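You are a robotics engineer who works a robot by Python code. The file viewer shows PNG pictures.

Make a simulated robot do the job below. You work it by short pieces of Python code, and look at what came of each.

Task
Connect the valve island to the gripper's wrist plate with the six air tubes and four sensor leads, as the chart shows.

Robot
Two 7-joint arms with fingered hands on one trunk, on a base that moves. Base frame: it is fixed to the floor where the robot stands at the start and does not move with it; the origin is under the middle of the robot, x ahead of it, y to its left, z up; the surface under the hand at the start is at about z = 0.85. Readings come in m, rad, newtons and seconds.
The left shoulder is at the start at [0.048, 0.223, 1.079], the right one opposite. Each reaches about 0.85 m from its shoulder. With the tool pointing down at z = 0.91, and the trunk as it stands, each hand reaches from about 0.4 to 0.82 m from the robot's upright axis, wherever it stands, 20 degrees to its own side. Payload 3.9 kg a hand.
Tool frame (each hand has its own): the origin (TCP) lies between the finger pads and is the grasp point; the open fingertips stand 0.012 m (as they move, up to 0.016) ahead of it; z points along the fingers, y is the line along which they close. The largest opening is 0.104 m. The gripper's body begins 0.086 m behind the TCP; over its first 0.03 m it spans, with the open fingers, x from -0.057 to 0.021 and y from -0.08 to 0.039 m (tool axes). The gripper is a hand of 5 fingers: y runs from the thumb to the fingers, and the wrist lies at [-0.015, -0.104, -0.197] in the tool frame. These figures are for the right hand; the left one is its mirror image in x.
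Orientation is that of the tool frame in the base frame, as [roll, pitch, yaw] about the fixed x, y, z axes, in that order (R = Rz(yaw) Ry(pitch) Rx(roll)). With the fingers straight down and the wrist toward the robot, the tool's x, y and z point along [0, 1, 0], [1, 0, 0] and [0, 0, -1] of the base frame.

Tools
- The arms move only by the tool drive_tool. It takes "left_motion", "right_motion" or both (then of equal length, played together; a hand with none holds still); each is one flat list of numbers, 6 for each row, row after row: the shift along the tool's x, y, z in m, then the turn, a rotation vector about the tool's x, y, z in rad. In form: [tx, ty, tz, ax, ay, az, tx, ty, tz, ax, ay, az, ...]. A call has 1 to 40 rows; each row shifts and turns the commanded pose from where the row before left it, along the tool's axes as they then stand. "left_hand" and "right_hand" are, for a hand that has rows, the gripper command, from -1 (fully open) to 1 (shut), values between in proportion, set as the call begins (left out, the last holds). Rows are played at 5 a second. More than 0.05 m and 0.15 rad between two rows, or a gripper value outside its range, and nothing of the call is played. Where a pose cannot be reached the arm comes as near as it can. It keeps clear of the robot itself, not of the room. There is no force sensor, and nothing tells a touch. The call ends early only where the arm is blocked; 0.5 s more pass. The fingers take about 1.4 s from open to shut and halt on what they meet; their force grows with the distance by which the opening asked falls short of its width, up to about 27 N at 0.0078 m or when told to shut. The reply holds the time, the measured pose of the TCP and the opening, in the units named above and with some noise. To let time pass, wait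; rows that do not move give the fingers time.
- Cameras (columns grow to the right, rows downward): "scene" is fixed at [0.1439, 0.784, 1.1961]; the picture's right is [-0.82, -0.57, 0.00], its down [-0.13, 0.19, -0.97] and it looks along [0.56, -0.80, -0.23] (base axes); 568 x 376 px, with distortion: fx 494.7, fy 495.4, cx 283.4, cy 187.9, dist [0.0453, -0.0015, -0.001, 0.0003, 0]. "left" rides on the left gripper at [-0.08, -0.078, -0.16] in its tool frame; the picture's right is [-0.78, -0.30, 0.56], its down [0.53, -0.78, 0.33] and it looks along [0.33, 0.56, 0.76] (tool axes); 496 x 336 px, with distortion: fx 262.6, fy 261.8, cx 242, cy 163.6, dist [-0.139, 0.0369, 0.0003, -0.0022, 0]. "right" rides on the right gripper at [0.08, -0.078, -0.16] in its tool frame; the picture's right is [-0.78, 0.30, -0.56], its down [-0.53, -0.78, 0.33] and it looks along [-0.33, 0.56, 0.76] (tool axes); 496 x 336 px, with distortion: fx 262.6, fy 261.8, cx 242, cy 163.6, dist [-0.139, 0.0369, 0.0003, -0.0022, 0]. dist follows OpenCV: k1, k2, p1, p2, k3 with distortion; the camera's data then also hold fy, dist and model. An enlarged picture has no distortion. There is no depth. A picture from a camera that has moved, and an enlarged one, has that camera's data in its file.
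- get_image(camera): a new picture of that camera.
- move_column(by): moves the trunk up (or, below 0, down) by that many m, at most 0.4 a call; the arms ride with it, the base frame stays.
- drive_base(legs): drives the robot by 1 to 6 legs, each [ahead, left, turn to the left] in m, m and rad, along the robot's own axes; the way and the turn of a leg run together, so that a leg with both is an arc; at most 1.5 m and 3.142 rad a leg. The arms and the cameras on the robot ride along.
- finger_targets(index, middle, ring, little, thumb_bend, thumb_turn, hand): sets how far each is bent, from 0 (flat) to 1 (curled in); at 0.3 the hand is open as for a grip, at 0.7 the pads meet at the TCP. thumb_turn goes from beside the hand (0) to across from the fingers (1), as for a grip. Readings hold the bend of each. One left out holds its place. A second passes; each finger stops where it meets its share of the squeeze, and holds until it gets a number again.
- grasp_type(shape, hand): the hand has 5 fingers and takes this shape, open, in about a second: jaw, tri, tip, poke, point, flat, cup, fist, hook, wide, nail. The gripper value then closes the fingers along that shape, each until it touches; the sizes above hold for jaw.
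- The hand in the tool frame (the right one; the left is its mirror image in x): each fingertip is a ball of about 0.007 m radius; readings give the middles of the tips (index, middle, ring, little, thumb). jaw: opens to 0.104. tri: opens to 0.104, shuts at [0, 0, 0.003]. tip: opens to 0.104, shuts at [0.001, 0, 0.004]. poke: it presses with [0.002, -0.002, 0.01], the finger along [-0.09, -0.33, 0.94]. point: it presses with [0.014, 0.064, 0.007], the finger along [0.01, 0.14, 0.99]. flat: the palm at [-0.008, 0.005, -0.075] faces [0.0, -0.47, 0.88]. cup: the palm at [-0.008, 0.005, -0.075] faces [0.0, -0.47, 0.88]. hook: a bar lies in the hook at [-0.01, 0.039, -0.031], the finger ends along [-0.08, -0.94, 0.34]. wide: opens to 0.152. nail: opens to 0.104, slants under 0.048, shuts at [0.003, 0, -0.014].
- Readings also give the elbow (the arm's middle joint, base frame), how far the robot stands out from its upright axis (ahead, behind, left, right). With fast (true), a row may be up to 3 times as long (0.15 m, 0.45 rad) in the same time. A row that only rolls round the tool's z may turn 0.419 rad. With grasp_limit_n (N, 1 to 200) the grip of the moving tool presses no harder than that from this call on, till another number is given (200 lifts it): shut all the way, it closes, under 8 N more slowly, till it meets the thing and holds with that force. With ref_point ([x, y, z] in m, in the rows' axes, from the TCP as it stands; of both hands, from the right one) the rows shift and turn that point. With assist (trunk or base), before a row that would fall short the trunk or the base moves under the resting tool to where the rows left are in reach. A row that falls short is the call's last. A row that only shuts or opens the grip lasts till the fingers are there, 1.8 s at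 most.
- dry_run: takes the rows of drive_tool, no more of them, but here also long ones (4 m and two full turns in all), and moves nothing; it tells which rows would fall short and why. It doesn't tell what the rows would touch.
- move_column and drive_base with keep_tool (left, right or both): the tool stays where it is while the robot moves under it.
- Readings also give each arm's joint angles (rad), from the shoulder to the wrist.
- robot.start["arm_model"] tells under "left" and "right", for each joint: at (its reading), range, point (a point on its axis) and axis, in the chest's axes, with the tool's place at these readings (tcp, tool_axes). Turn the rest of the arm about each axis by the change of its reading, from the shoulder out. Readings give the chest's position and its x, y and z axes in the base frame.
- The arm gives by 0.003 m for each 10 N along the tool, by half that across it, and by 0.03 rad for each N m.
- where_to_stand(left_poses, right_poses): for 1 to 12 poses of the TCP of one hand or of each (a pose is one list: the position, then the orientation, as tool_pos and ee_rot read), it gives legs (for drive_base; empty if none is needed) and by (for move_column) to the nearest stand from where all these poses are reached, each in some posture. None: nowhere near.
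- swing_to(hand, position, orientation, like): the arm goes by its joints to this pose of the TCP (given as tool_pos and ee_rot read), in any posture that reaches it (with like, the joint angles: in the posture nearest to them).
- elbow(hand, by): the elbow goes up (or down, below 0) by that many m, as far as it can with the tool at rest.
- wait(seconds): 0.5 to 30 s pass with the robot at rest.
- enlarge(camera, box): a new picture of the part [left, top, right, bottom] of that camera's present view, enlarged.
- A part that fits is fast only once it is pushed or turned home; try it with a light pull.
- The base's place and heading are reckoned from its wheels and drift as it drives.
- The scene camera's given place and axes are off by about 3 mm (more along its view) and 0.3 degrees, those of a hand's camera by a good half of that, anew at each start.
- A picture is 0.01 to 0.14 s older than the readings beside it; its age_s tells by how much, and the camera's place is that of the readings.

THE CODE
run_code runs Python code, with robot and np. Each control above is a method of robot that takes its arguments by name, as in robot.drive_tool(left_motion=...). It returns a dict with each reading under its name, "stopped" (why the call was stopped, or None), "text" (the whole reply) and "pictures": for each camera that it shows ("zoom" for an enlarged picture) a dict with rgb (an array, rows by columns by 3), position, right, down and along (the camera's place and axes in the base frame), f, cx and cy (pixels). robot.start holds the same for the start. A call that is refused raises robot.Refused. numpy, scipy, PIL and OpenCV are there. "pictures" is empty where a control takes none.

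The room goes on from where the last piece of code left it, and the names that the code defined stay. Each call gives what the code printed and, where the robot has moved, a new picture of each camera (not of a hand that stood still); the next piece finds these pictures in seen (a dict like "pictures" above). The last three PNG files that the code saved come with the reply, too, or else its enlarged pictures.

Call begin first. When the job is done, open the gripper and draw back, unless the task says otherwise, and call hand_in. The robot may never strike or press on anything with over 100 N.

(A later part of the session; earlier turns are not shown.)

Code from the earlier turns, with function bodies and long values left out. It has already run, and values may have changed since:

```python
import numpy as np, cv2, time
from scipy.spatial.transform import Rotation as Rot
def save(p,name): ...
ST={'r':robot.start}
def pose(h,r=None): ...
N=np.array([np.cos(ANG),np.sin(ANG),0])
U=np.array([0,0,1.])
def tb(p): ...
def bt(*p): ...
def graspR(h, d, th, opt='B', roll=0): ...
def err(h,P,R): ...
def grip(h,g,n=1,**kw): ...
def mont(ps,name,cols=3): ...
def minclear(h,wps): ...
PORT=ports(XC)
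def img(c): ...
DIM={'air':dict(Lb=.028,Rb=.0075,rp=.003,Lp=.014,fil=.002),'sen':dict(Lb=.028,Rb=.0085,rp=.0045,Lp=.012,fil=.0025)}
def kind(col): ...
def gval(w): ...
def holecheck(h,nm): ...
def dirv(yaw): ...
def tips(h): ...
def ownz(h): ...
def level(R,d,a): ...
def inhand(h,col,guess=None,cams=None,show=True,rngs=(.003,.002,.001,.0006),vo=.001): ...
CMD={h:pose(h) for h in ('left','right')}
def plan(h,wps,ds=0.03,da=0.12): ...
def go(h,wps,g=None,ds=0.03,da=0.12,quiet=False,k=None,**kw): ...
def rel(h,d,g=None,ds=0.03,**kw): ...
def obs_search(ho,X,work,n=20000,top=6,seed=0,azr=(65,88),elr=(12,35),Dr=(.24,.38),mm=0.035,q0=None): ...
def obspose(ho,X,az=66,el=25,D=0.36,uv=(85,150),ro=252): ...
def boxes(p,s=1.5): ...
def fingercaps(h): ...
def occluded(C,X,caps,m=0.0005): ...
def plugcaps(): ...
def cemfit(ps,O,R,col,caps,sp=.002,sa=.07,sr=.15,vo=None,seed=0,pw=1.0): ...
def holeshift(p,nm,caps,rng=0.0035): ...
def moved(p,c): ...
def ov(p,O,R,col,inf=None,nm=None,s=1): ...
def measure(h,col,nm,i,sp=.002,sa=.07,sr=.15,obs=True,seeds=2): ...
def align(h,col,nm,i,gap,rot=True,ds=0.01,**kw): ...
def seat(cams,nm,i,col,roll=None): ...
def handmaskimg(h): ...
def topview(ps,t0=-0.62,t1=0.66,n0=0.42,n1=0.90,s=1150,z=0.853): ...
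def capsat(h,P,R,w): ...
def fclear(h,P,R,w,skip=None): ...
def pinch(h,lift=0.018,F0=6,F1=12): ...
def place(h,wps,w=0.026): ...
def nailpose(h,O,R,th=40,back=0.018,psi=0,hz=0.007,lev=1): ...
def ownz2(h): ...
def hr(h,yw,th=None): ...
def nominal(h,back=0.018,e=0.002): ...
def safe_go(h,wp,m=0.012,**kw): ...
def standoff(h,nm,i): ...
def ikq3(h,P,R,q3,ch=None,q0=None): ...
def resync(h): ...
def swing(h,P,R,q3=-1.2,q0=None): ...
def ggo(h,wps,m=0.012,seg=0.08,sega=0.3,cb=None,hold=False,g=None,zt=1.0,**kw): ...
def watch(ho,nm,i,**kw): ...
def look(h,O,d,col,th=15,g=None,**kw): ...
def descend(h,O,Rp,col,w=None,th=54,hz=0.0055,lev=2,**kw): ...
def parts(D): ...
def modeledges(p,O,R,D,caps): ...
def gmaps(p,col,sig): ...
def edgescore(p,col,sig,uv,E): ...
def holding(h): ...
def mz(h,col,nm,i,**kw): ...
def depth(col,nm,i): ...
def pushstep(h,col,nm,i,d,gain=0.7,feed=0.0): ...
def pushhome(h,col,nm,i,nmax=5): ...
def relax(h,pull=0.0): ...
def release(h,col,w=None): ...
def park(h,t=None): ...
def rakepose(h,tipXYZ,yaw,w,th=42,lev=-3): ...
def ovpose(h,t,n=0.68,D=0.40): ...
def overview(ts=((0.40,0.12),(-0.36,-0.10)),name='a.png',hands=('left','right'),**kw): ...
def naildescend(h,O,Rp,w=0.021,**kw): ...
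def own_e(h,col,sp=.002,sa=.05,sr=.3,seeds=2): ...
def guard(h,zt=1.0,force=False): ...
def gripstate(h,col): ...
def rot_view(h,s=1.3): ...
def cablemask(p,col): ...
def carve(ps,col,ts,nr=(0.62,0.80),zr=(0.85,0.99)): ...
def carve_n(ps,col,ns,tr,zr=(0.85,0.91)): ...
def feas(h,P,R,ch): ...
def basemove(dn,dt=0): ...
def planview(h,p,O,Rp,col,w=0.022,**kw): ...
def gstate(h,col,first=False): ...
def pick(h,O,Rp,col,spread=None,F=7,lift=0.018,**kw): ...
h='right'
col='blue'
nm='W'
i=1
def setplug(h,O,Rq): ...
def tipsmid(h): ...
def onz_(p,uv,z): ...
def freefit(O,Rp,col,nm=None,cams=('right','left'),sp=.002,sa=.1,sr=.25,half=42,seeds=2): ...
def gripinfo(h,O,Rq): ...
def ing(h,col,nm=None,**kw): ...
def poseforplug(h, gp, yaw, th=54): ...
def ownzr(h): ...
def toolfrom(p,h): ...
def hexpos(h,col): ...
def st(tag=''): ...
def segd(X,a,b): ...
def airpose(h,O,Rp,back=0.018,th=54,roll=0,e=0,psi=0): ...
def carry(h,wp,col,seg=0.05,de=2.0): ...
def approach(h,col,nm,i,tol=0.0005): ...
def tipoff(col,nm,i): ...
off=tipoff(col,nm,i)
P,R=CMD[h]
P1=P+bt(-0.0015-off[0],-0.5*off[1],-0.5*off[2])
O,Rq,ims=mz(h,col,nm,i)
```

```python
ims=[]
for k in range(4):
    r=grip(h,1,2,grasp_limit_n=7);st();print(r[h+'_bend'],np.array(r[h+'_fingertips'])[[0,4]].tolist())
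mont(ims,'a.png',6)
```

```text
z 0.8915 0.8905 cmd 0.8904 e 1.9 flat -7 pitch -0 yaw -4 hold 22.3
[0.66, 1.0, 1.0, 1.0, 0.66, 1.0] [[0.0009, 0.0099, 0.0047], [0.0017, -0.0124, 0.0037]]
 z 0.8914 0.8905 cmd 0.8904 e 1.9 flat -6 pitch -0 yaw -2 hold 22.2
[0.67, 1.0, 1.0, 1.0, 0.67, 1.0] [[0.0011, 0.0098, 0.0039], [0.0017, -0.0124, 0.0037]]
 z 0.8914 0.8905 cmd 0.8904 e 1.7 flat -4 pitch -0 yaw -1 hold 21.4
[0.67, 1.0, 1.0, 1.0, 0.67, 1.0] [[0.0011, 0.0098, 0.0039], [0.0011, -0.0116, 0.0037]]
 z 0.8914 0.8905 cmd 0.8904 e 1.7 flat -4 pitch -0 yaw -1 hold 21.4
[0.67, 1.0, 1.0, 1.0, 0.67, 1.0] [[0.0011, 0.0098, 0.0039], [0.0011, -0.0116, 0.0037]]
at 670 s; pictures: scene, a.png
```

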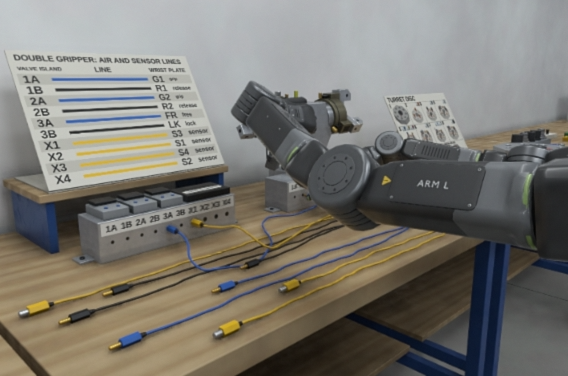

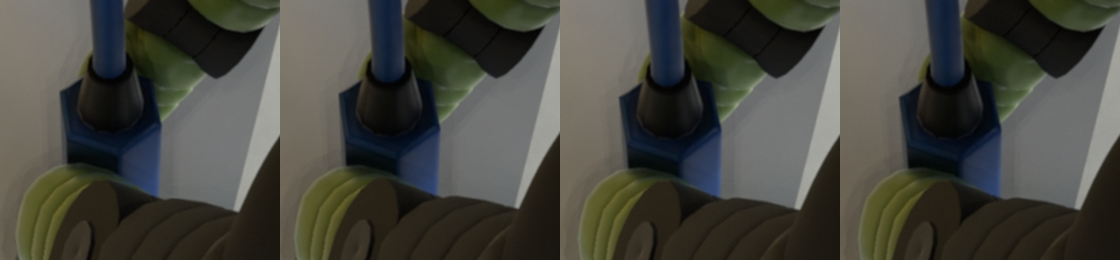

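```python
def approach(h,col,nm,i,tol=0.0008,nmax=5,feed=0.008):
    O,Rq,ims=mz(h,col,nm,i);off=tipoff(col,nm,i)
    if off[0]<-0.006: align(h,col,nm,i,0.003);O,Rq,ims=mz(h,col,nm,i)
    for k in range(nmax):
        off=tipoff(col,nm,i)
        if np.linalg.norm(off[1:])<tol and off[0]>-0.0045:
            rel(h,(feed-0.002-off[0],-0.3*off[1],-0.3*off[2]),ds=0.002,k=0);O,Rq,im2=mz(h,col,nm,i);print('depth %.1f'%(depth(col,nm,i)*1000));return ims+im2
        if np.linalg.norm(np.cross(Rq[:,0],N))>0.05: align(h,col,nm,i,0.003,rot=0.8)
        else: rel(h,(-0.002-off[0],-0.7*off[1],-0.7*off[2]),ds=0.002,k=0,quiet=True)
        O,Rq,ims=mz(h,col,nm,i)
    print('not aligned');return ims
ims=approach(h,col,nm,i);mont(ims,'a.png',2)
```

```text
own holes [-0.2  1.1] [2, 3] | obs holes [ 1.2 -0.4] [0, 1, 2, 3]
O [ 0.8292 -0.1192  0.8869] yaw -2.6 pitch 0.2 roll -23 tip-hole mm [-2.5 -2.4  0.2] good [124, 104] [125, 108] [ 0.  -0.   0.  -0.1] score [110] spread 0.0
tips in plug [-15.8   8.7   1.7] [-14.6 -12.6   1.1] w 0.0058
own holes [0.  1.8] [2, 3] | obs holes [ 1.1 -0.3] [0, 1, 2]
O [ 0.83   -0.1163  0.887 ] yaw 0.5 pitch 0.8 roll -28 tip-hole mm [-1.7  1.3  0.5] good [119, 107] [121, 110] [ 0.1  0.   0.1 -0.1] score [109] spread 0.0
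tips in plug [-16.2   9.3  -0.4] [-16.2 -12.1  -1.1] w 0.0058
own holes [0.5 1.6] [2, 3] | obs holes [ 1.1 -0.4] [0, 1, 2]
O [ 0.8303 -0.1166  0.8876] yaw 1.9 pitch 1.2 roll -29 tip-hole mm [-1.4  1.4  1.1] good [122, 111] [122, 115] [ 0.1  0.   0.1 -0.1] score [114] spread 0.0
tips in plug [-16.8   8.7  -0.7] [-15.7 -12.2   0.8] w 0.0057
own holes [-0.6  1.3] [2, 3] | obs holes [ 1.2 -0.4] [0, 1, 2, 3]
O [ 0.8294 -0.1181  0.8869] yaw 1.6 pitch 1.3 roll -29 tip-hole mm [-2.3 -0.2  0.5] good [124, 109] [128, 114] [ 0.  -0.   0.1 -0.1] score [118] spread 0.0
tips in plug [-16.2   8.    0.4] [-15.8 -13.3   1.1] w 0.0058
right at [ 0.818  -0.1199  0.8873] err mm [1.4 1.  1.6] deg [ 0.1 -0.2 -0.3] w 0.0057
own holes [1.3 1. ] [2, 3] | obs holes [ 1.  -0.3] [0, 2]
O [ 0.8364 -0.1178  0.886 ] yaw 2.5 pitch 3.5 roll -29 tip-hole mm [4.7 0.3 0.2] good [123, 87] [126, 91] [ 0. -0. -0. -0.] score [107] spread 0.0
tips in plug [-16.4   7.7  -0.8] [-16.2 -13.6  -0.1] w 0.0057
depth 4.7
at 673 s; pictures: scene, right, a.png
```

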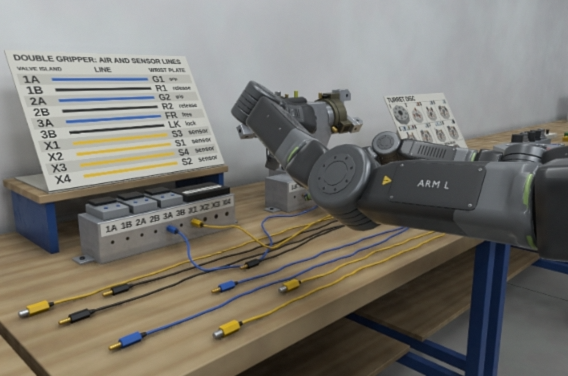

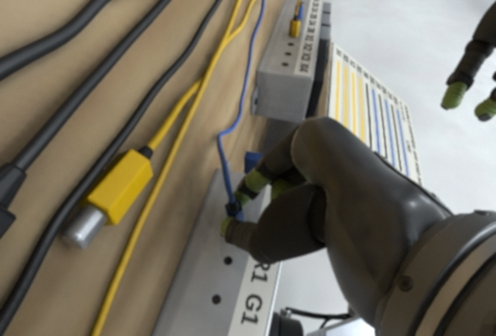

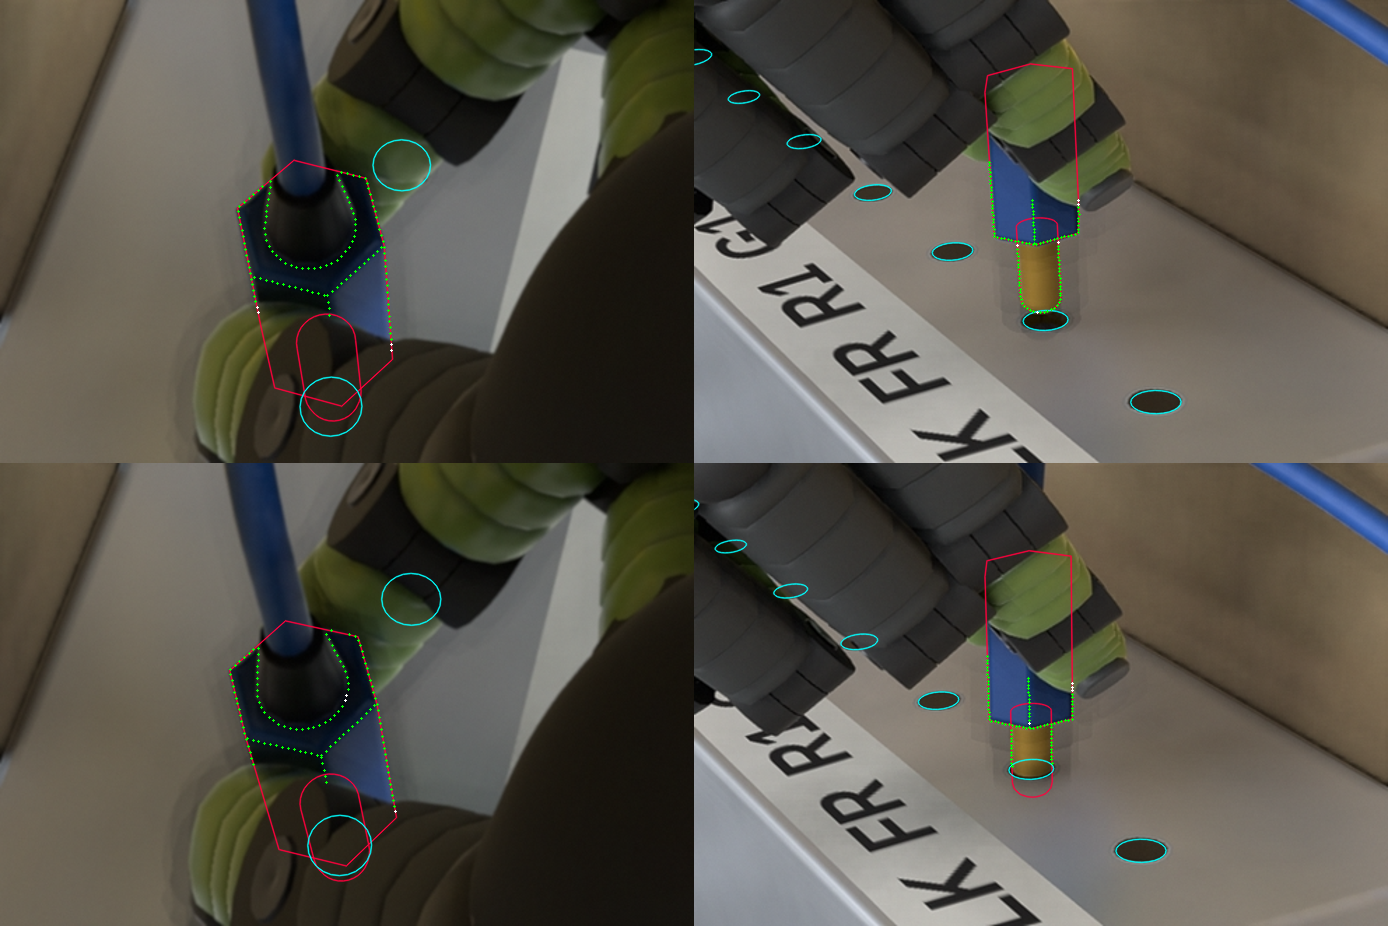

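```python
ims=pushhome(h,col,nm,i);mont(ims,'a.png',2)
```

```text
right at [ 0.8241 -0.1183  0.8903] err mm [ 1.3 -0.1  0. ] deg [-0.  -0.2 -0.3] w 0.0053
own holes [-0.8  1.1] [2, 3] | obs holes [-1.5 -0.8] [0]
O [ 0.8408 -0.116   0.8871] yaw 1.1 pitch 2.3 roll -29 tip-hole mm [9.1 1.7 1. ] good [124, 68] [124, 68] [ 0.   0.   0.1 -0.1] score [95] spread 0.0
tips in plug [-14.4   7.5  -1.3] [-16.3 -12.3   1.1] w 0.0053
>> remaining 6.6 lag 1.3
right at [ 0.8269 -0.1189  0.8897] err mm [ 4.4 -0.6  0.9] deg [ 0.  -0.3 -0.5] w 0.0052
own holes [ 0.7 -0.1] [2, 3] | obs holes [-1.   0.2] [0]
O [ 0.8431 -0.1164  0.8867] yaw 1.9 pitch 1.9 roll -29 tip-hole mm [11.3  1.6  0.4] good [128, 59] [129, 60] [ 0. -0. -0. -0.] score [93] spread 0.0
tips in plug [-13.8   7.8  -1.9] [-15.1 -13.7   0.6] w 0.0052
>> remaining 4.4 lag 4.4
right at [ 0.8327 -0.1196  0.8914] err mm [ 4.  -0.6 -0.2] deg [-0.1 -0.6 -0.6] w 0.0053
own holes [-0.7  1.4] [2, 3] | obs holes [-1.  0.] [0]
O [ 0.847  -0.1163  0.8869] yaw 2.4 pitch 0.8 roll -28 tip-hole mm [15.3  1.8  0.4] good [130, 50] [141, 50] [-0.  -0.  -0.  -0.1] score [86] spread 0.0
tips in plug [-11.9   7.1  -0.8] [-13.4 -14.4   1.7] w 0.0053
>> remaining 0.4 lag 4.0
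at 677 s; pictures: scene, right, a.png
```

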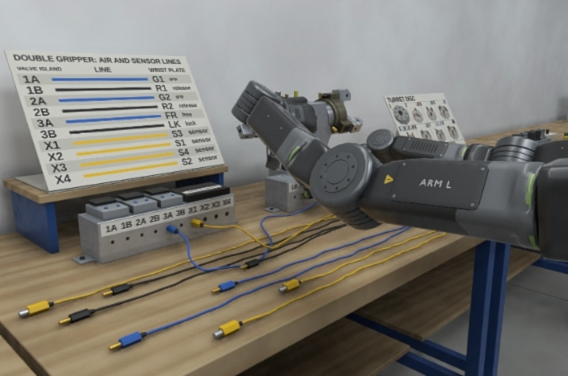

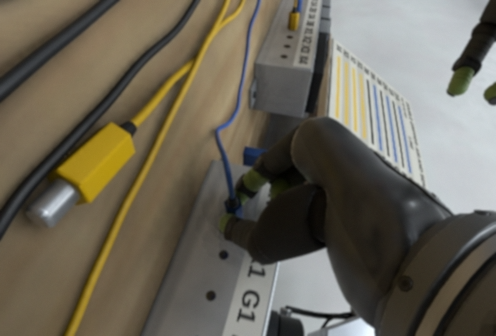

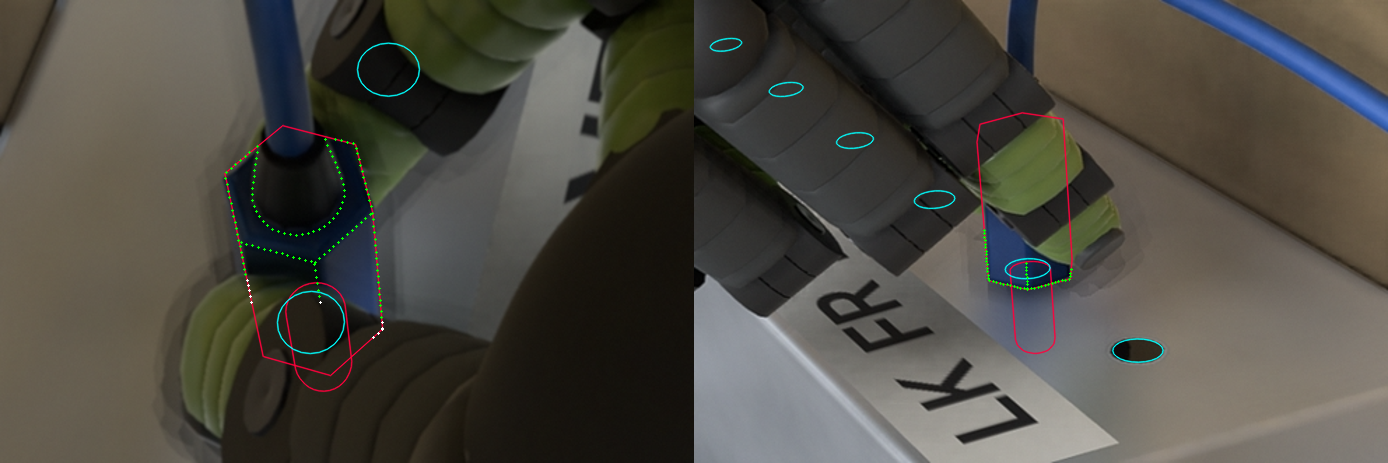

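```python
rel(h,(0.0015,0,0),ds=0.002,k=0);relax(h);release(h,col)
ims=seat(['right','left'],nm,i,col);mont(ims,'a.png',2)
```

```text
right at [ 0.8325 -0.1185  0.8909] err mm [ 5.7 -1.7  0.3] deg [-0.  -0.7 -0.7] w 0.0053
right (array([-0.2,  1.1]), [0])
left (array([-0.7, -0.2]), [0, 2, 3, 4, 5])
W 1 O [ 0.847  -0.1175  0.887 ] yaw 0.2 pitch 0.2 roll -28 front-face mm [-0.4 -0.   0.2] [210, 220] [223, 231] [-0. -0.  0.  0.]
at 682 s; pictures: scene, right, a.png
```

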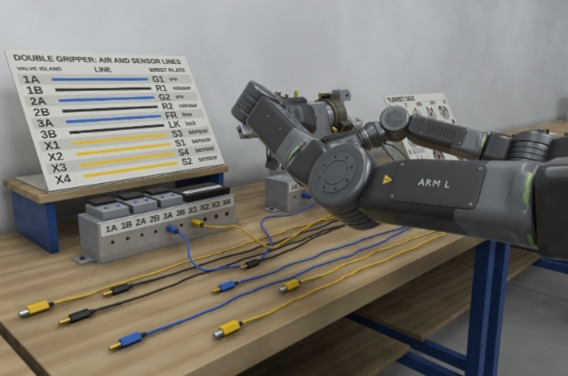

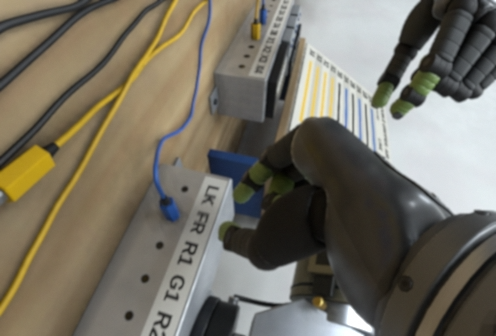

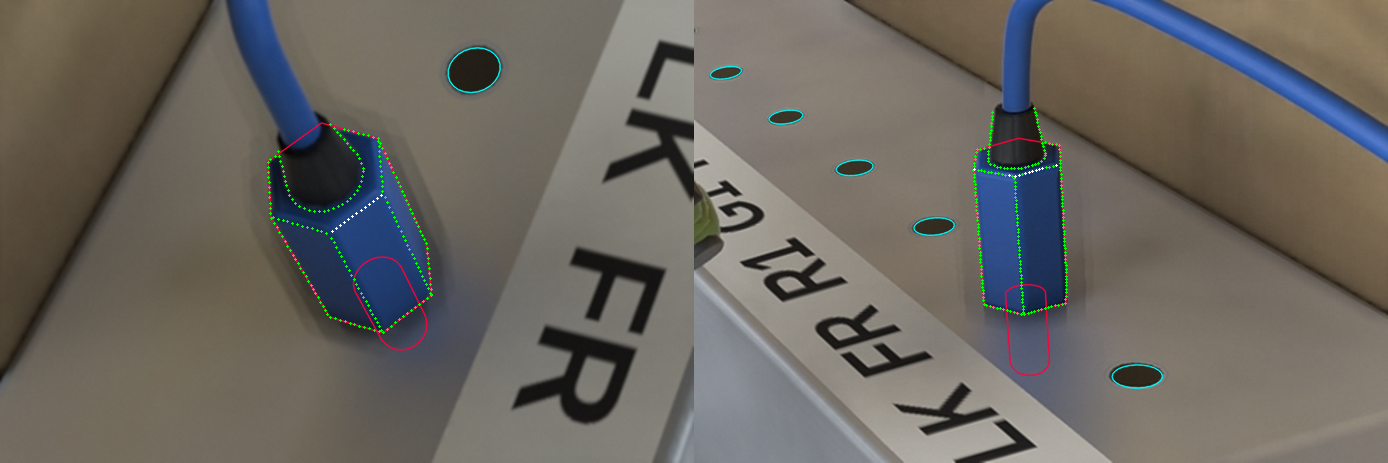

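```python
def parkb(h,n=0.62,t=None):
    P,R=CMD[h];p=tb(P);t=t if t is not None else (0.30 if h=='left' else -0.28)
    ggo(h,[(bt(min(p[0],0.75),p[1],max(p[2],1.0)),R),(bt(n,t,1.02),graspR(h,dirv(25 if h=='left' else -25),30))],ds=0.04,da=0.14)
parkb('left');parkb('right');basemove(0.11)
O,Rp,im,p=look('right',bt(0.773,-0.413,0.856),dirv(-90),'yellow',g=gval(0.026),ya=20)
mont([im,planview('right',img('right'),O,Rp,'yellow',w=0.026)],'a.png')
```

```text
base [0.1278 0.0317 0.    ] -0.172
O [ 0.7698 -0.3954  0.856 ] yaw -88.6 pitch 0.0 roll 0 [131] 131 0.07 moved 1.3
at 702 s; pictures: scene, right, left, a.png
```

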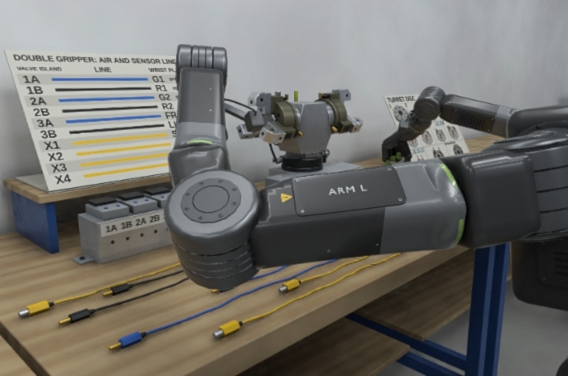

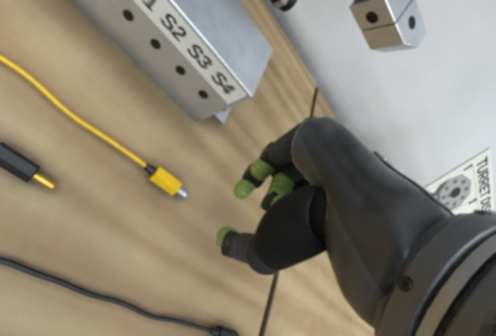

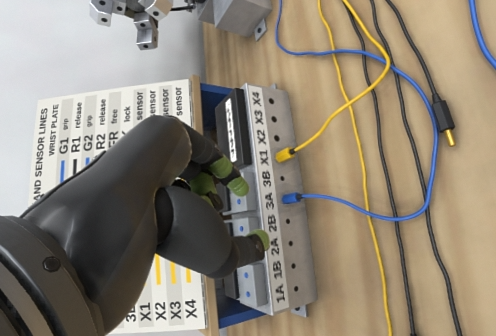

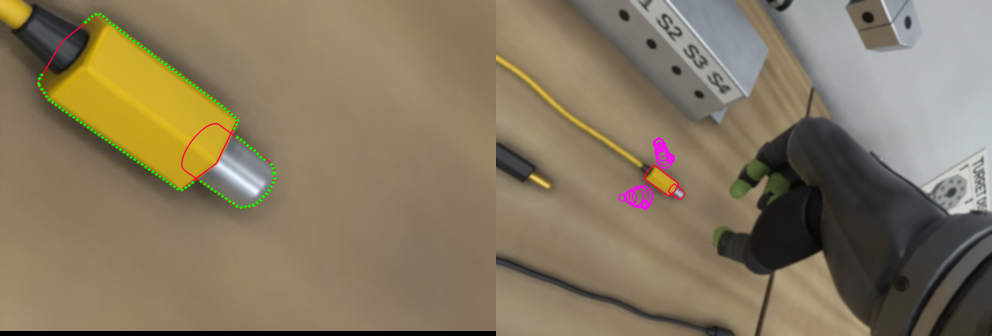

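```python
def pick(h,O,Rp,col,spread=None,F=7,lift=0.018,**kw):
    a_=dict(hz=0.005,lev=2,back=0.019);a_.update(kw)
    P,R=descend(h,O,Rp,col,**a_)
    if spread: grip(h,gval(spread),4);grip(h,gval(0.022),3)
    setplug(h,O,Rp);s0=hexpos(h,col);print('open: e %.1f flat %.0f pitch %.0f yaw %.0f'%s0[:4])
    r=grip(h,1,grasp_limit_n=F);s1=hexpos(h,col);print('closed: e %.1f flat %.0f pitch %.0f yaw %.0f'%s1[:4])
    rel(h,(0,0,lift),ds=0.005,k=0,quiet=True);print('hold',holding(h).round(4))
    if holding(h)<0.017: mont([s0[4],s1[4],ownz(h)],'a.png');raise RuntimeError('missed')
    s=hexpos(h,col);print('lifted: e %.1f flat %.0f pitch %.0f yaw %.0f'%s[:4]);mont([s0[4],s1[4],s[4]],'a.png');return s[:4]
h='right';col='yellow';nm='W';i=8
pick(h,O,Rp,col)
```

```text
clear [('plate', (32.0, 3)), ('fix2', (56.9, 17))] cam [ 0.6862 -0.1975  0.884 ]
right at [ 0.7697 -0.3723  0.8589] err mm [ 0.  -0.9 -2.5] deg [0.3 0.1 0. ] w 0.0279
[ 0.7884 -0.3744  0.8574] [ 0.7494 -0.3751  0.8588] [1.466, 0.775, -1.515, 1.497, 0.29, -1.463, 0.525]
open: e -0.0 flat -26 pitch -0 yaw -1
closed: e -0.0 flat -23 pitch 1 yaw -5
hold 0.0277
lifted: e 0.8 flat -29 pitch 2 yaw -8
at 709 s; pictures: scene, right, a.png
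```

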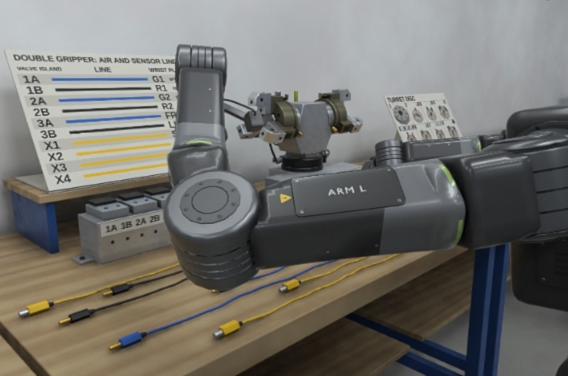

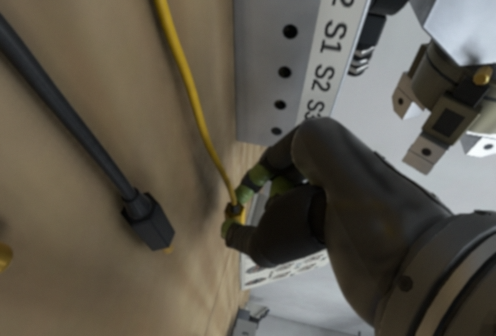

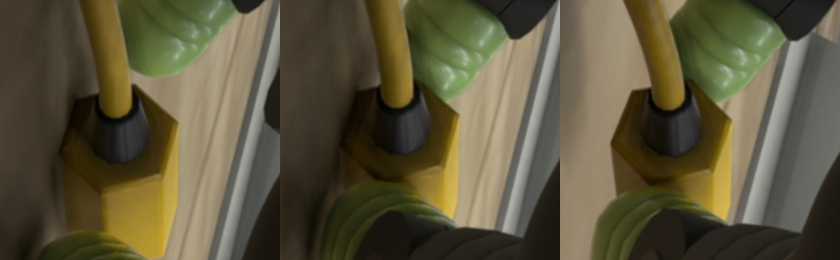

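```python
carry(h,[(bt(0.762,-0.365,0.8915),hr(h,-70)),(bt(0.765,-0.345,0.8915),hr(h,-30)),standoff(h,nm,i)],col)
for az in (66,60):
    P,R=obspose('left',PORT[nm][i],az=az);print(az,tb(P),feas('left',P,R,None),minclear('left',[(P,R)]))
save(rot_view('right'),'a.png')
```

```text
[ 0.766 -0.369  0.883] e 1.0 flat -27 pitch 3 yaw -11 q6 -1.367
[ 0.762 -0.365  0.891] e 1.0 flat -27 pitch 3 yaw -11 q6 -1.216
[ 0.763 -0.358  0.892] e 1.0 flat -27 pitch 4 yaw -11 q6 -0.965
[ 0.764 -0.352  0.891] e 1.1 flat -27 pitch 3 yaw -12 q6 -0.778
[ 0.765 -0.345  0.891] e 1.0 flat -27 pitch 5 yaw -12 q6 -0.522
[ 0.773 -0.339  0.891] e 1.1 flat -27 pitch 4 yaw -13 q6 -0.452
[ 0.782 -0.333  0.891] e 1.2 flat -27 pitch 4 yaw -12 q6 -0.56
[ 0.79  -0.327  0.892] e 1.2 flat -28 pitch 4 yaw -13 q6 -0.778
66 [ 0.7895 -0.199   1.0624] (np.float64(0.3), -1.3, np.float64(-0.7)) [('fix', (0.076, 5)), ('fix2', (0.1, 5)), ('arm', (0.109, 1))]
60 [ 0.7763 -0.2042  1.0624] (np.float64(0.36), -1.3, np.float64(-0.5)) [('fix', (0.091, 5)), ('arm', (0.103, 1)), ('fix2', (0.108, 5))]
at 720 s; pictures: scene, right, c.png, a.png
```

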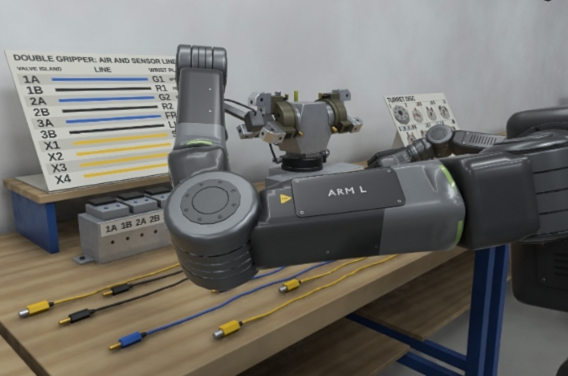

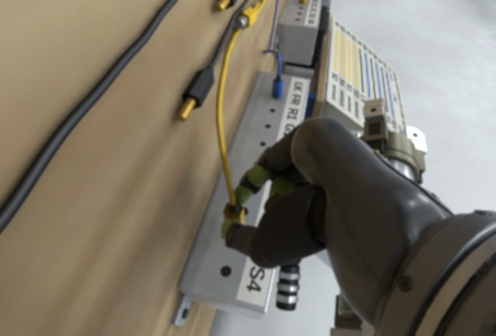

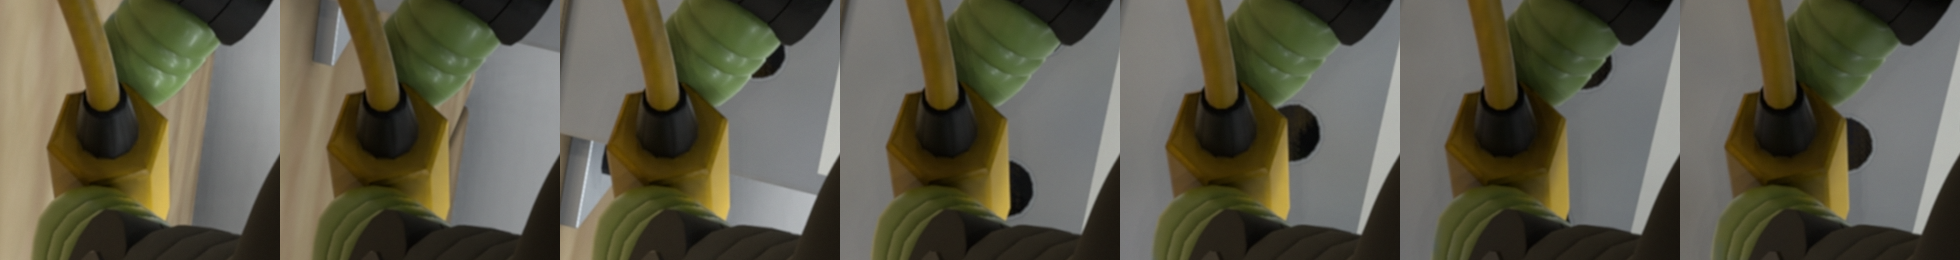

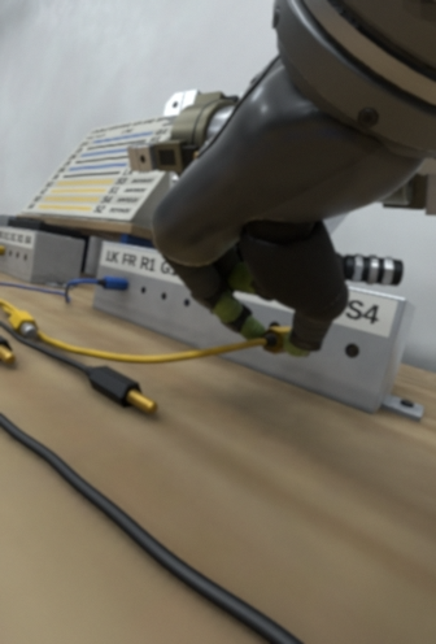

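```python
watch('left',nm,i)
O,Rq,ims=measure(h,col,nm,i);mont(ims,'a.png');save(rot_view('left'),'b.png')
```

```text
own holes [0.7 1.9] [7] | obs holes [-1.8 -1.3] [7, 8, 9]
O [ 0.8165 -0.3274  0.8871] yaw -3.7 pitch 2.8 roll 10 tip-hole mm [-18.4  -0.8   1. ] good [143, 193] [148, 201] [ 0.1  0.   0.2 -0.1] score [148, 148] spread 0.0
tips in plug [-24.5  11.2   2.8] [-21.9 -15.1   4.8] w 0.0129
at 728 s; pictures: scene, left, a.png, b.png
```

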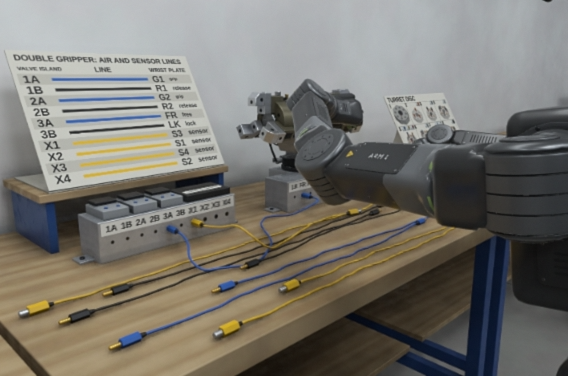

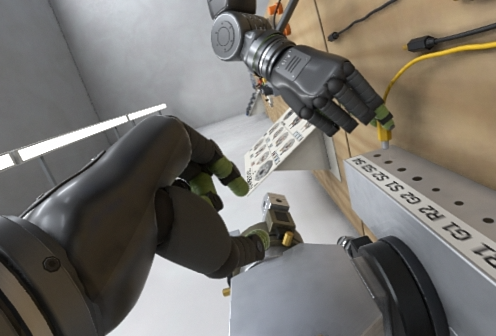

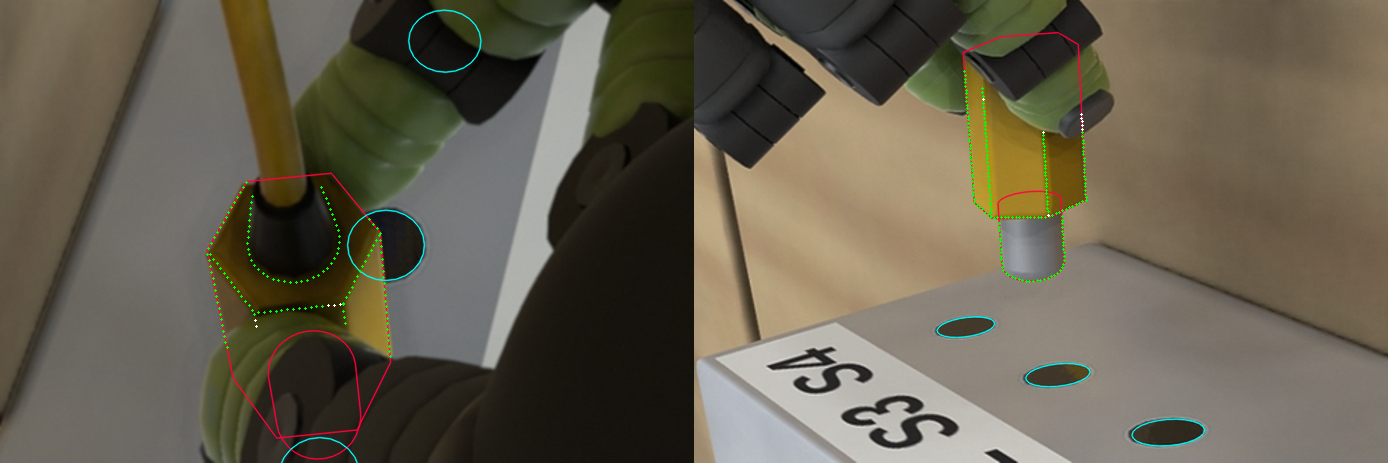

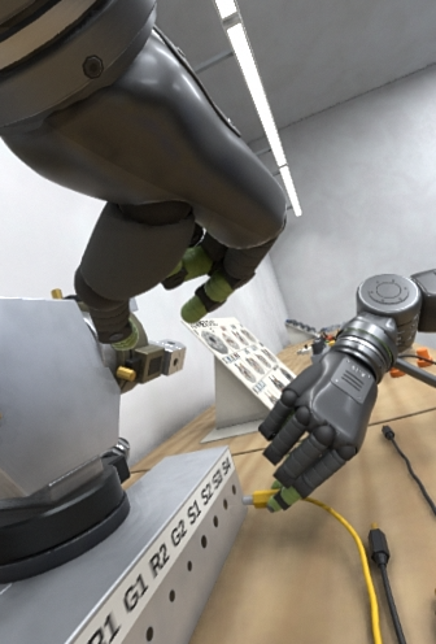

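```python
ims=approach(h,col,nm,i);mont(ims,'a.png',2)
```

```text
own holes [1. 2.] [7] | obs holes [-1.8 -1.3] [7, 8, 9]
O [ 0.8165 -0.3274  0.8869] yaw -3.6 pitch 2.9 roll 10 tip-hole mm [-18.4  -0.7   0.8] good [144, 190] [148, 199] [ 0.  -0.   0.  -0.1] score [157] spread 0.0
tips in plug [-24.4  11.2   3. ] [-21.9 -15.1   5. ] w 0.0129
own holes [-0.8  2.9] [7] | obs holes [-0.2 -0.2] [6, 7, 8, 9]
O [ 0.832  -0.3271  0.8873] yaw -0.3 pitch 0.5 roll 10 tip-hole mm [-2.8  0.3  0.6] good [139, 190] [153, 194] [ 0. -0. -0. -0.] score [154] spread 0.0
tips in plug [-23.5  10.4   2.1] [-21.1 -15.9   4.1] w 0.0129
right at [ 0.815  -0.33    0.8939] err mm [-0.6  0.8 -1.3] deg [-0.1  0.2  0.4] w 0.0129
own holes [-1.   1.3] [5, 9] | obs holes [-0.2 -0.2] [6, 7, 9]
O [ 0.8387 -0.3273  0.8866] yaw -1.1 pitch 0.4 roll 15 tip-hole mm [ 3.8 -0.1 -0. ] good [139, 137] [145, 143] [ 0.   0.   0.1 -0.1] score [127] spread 0.0
tips in plug [-22.5  10.3   4.1] [-20.  -14.2   4.9] w 0.0129
depth 3.8
at 731 s; pictures: scene, right, a.png
```

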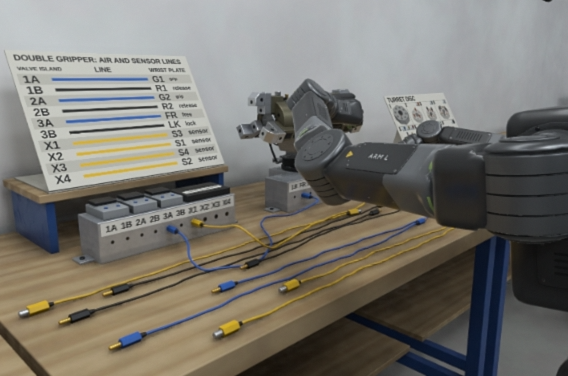

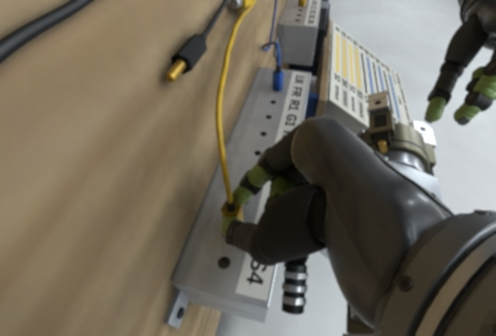

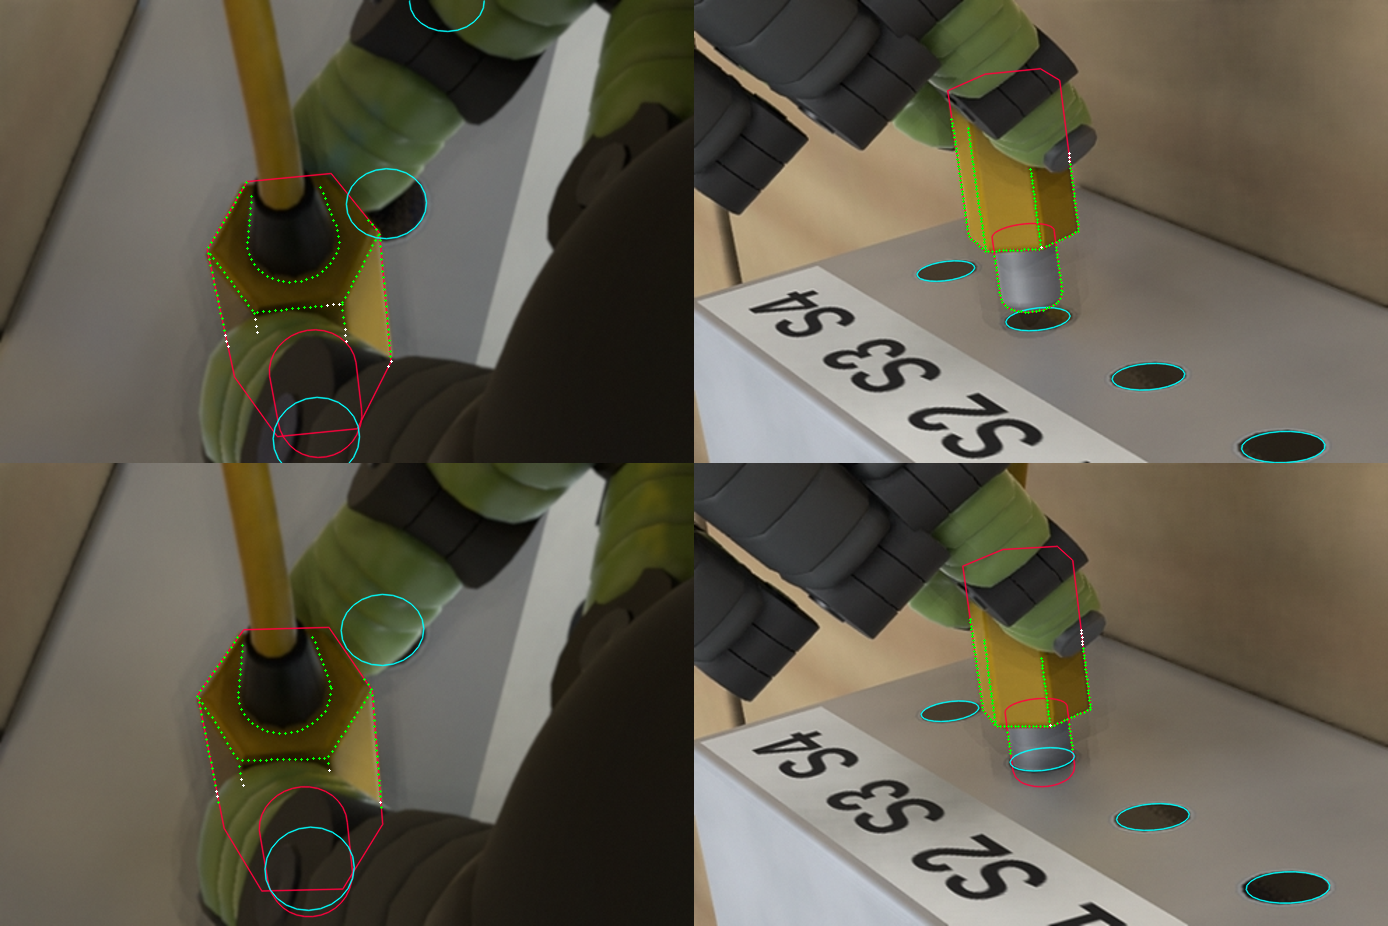

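```python
rel(h,(0.004,0.0,0.0),ds=0.002,k=0);O,Rq,ims=mz(h,col,nm,i);print(depth(col,nm,i));mont(ims,'a.png',2)
```

```text
right at [ 0.8187 -0.3305  0.8932] err mm [-0.2  1.2 -0.6] deg [-0.   0.1  0.1] w 0.0128
own holes [0.5 0.9] [5, 9] | obs holes [-0.4 -0.2] [6, 7, 9]
O [ 0.8414 -0.3272  0.8865] yaw -1.7 pitch 0.6 roll 14 tip-hole mm [ 6.5 -0.1 -0.1] good [144, 124] [155, 130] [ 0.  -0.   0.  -0.1] score [124] spread 0.0
tips in plug [-21.7   9.5   3.6] [-20.3 -15.5   5.9] w 0.0128
0.006553401461364025
at 732 s; pictures: scene, right, a.png
```

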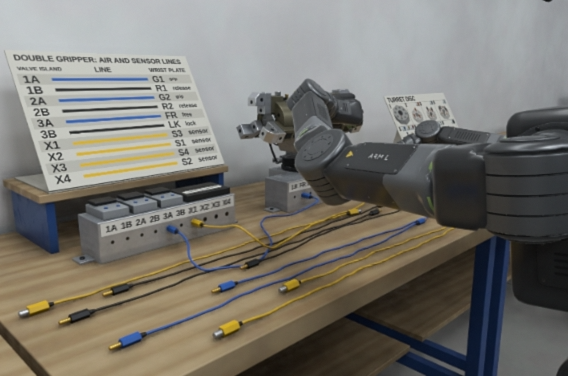

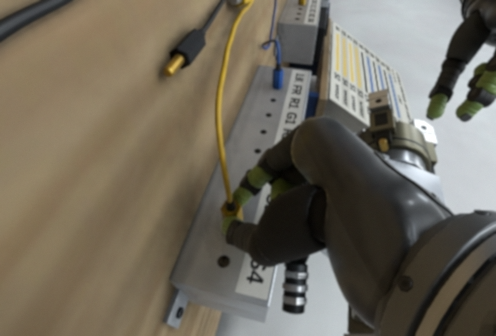

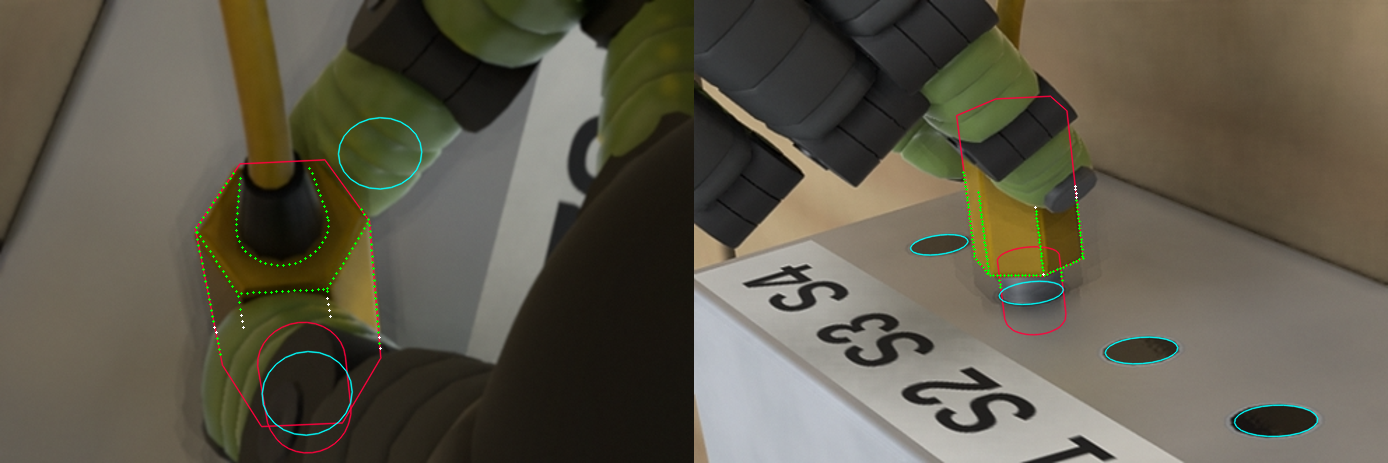

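```python
rel(h,(0.005,0.0,-0.0007),ds=0.002,k=0,grasp_limit_n=10);O,Rq,ims=mz(h,col,nm,i);print(depth(col,nm,i));mont(ims,'a.png',2)
```

```text
right at [ 0.8214 -0.331   0.8944] err mm [ 2.   1.8 -2.5] deg [-0.2  0.1  0.3] w 0.0128
own holes [-0.7  2. ] [5, 6, 9] | obs holes [ 0.4 -1. ] [6, 7, 9]
O [ 0.8422 -0.327   0.886 ] yaw -0.9 pitch 4.0 roll 9 tip-hole mm [7.3 0.3 0.2] good [139, 156] [147, 163] [ 0.  -0.   0.1 -0.1] score [137] spread 0.0
tips in plug [-19.7   6.5   7.6] [-18.7 -14.5   8.5] w 0.0128
0.007335496003916231
at 733 s; pictures: scene, right, a.png
```

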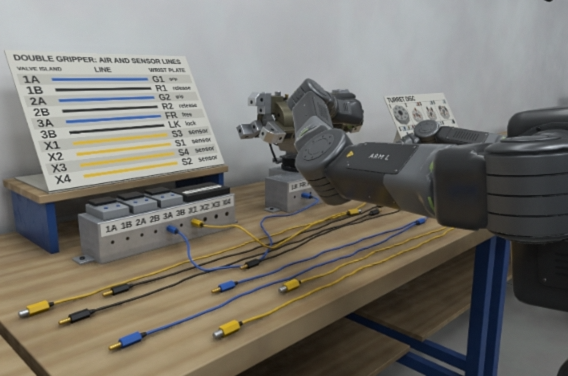

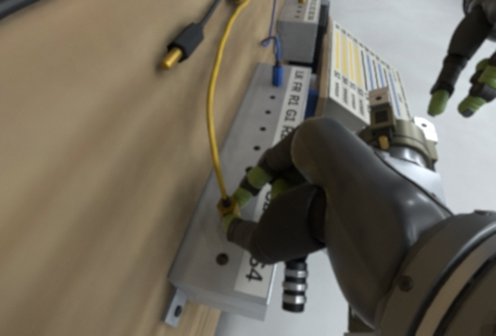

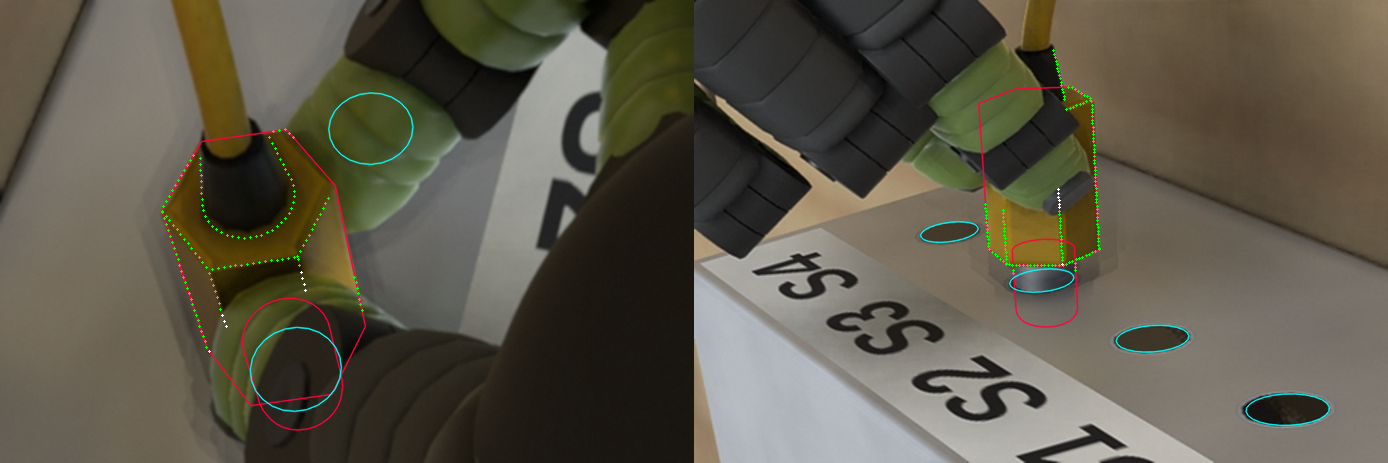

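```python
def regrip(h,col,nm,i,back=0.021,w=None,F=10,roll=0,e=0.0):
    O,Rq,_=ST['plug'];w=w or (0.022 if col=='yellow' else 0.02)
    P,R=pose(h);go(h,[(P*0.5+CMD[h][0]*0.5,CMD[h][1])],g=gval(w),k=0,quiet=True,grasp_limit_n=5);grip(h,gval(w),3)
    setplug(h,O,Rq);O,Rq,ims=mz(h,col,nm,i)
    R=Rot.from_rotvec(N*np.radians(roll)).as_matrix()@CMD[h][1];tg=O-Rq[:,0]*back+U*e
    P=CMD[h][0]+(tg-tipsmid(h));go(h,[(P,R)],ds=0.003,k=0,quiet=True)
    setplug(h,O,Rq);O,Rq,im2=mz(h,col,nm,i);gripinfo(h,O,Rq);return ims+im2
ims=regrip(h,col,nm,i);mont(ims,'a.png',2)
```

```text
own holes [-0.   1.5] [5, 9] | obs holes [-0.7 -1.6] [6, 7, 9]
O [ 0.8422 -0.327   0.8862] yaw -1.0 pitch 3.9 roll 8 tip-hole mm [7.3 0.3 0.3] good [205, 88] [220, 103] [ 0.   0.   0.1 -0.2] score [133] spread 0.0
tips in plug [-18.2  14.5   7.7] [-16.3 -21.2   6.3] w 0.0212
own holes [-0.   2.2] [7] | obs holes [-0.6 -1.6] [6, 7, 9]
O [ 0.8422 -0.3272  0.8859] yaw -1.6 pitch 4.0 roll 10 tip-hole mm [ 7.3 -0.1  0. ] good [169, 131] [199, 135] [ 0.   0.   0.  -0.1] score [139] spread 0.0
tips in plug [-21.5  15.8   2.3] [-19.1 -19.9   0.9] w 0.0212
grip: e 1.7 mm, off-flats 22 deg, back 21.5/19.1, sep 35.8
at 737 s; pictures: scene, right, a.png
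```

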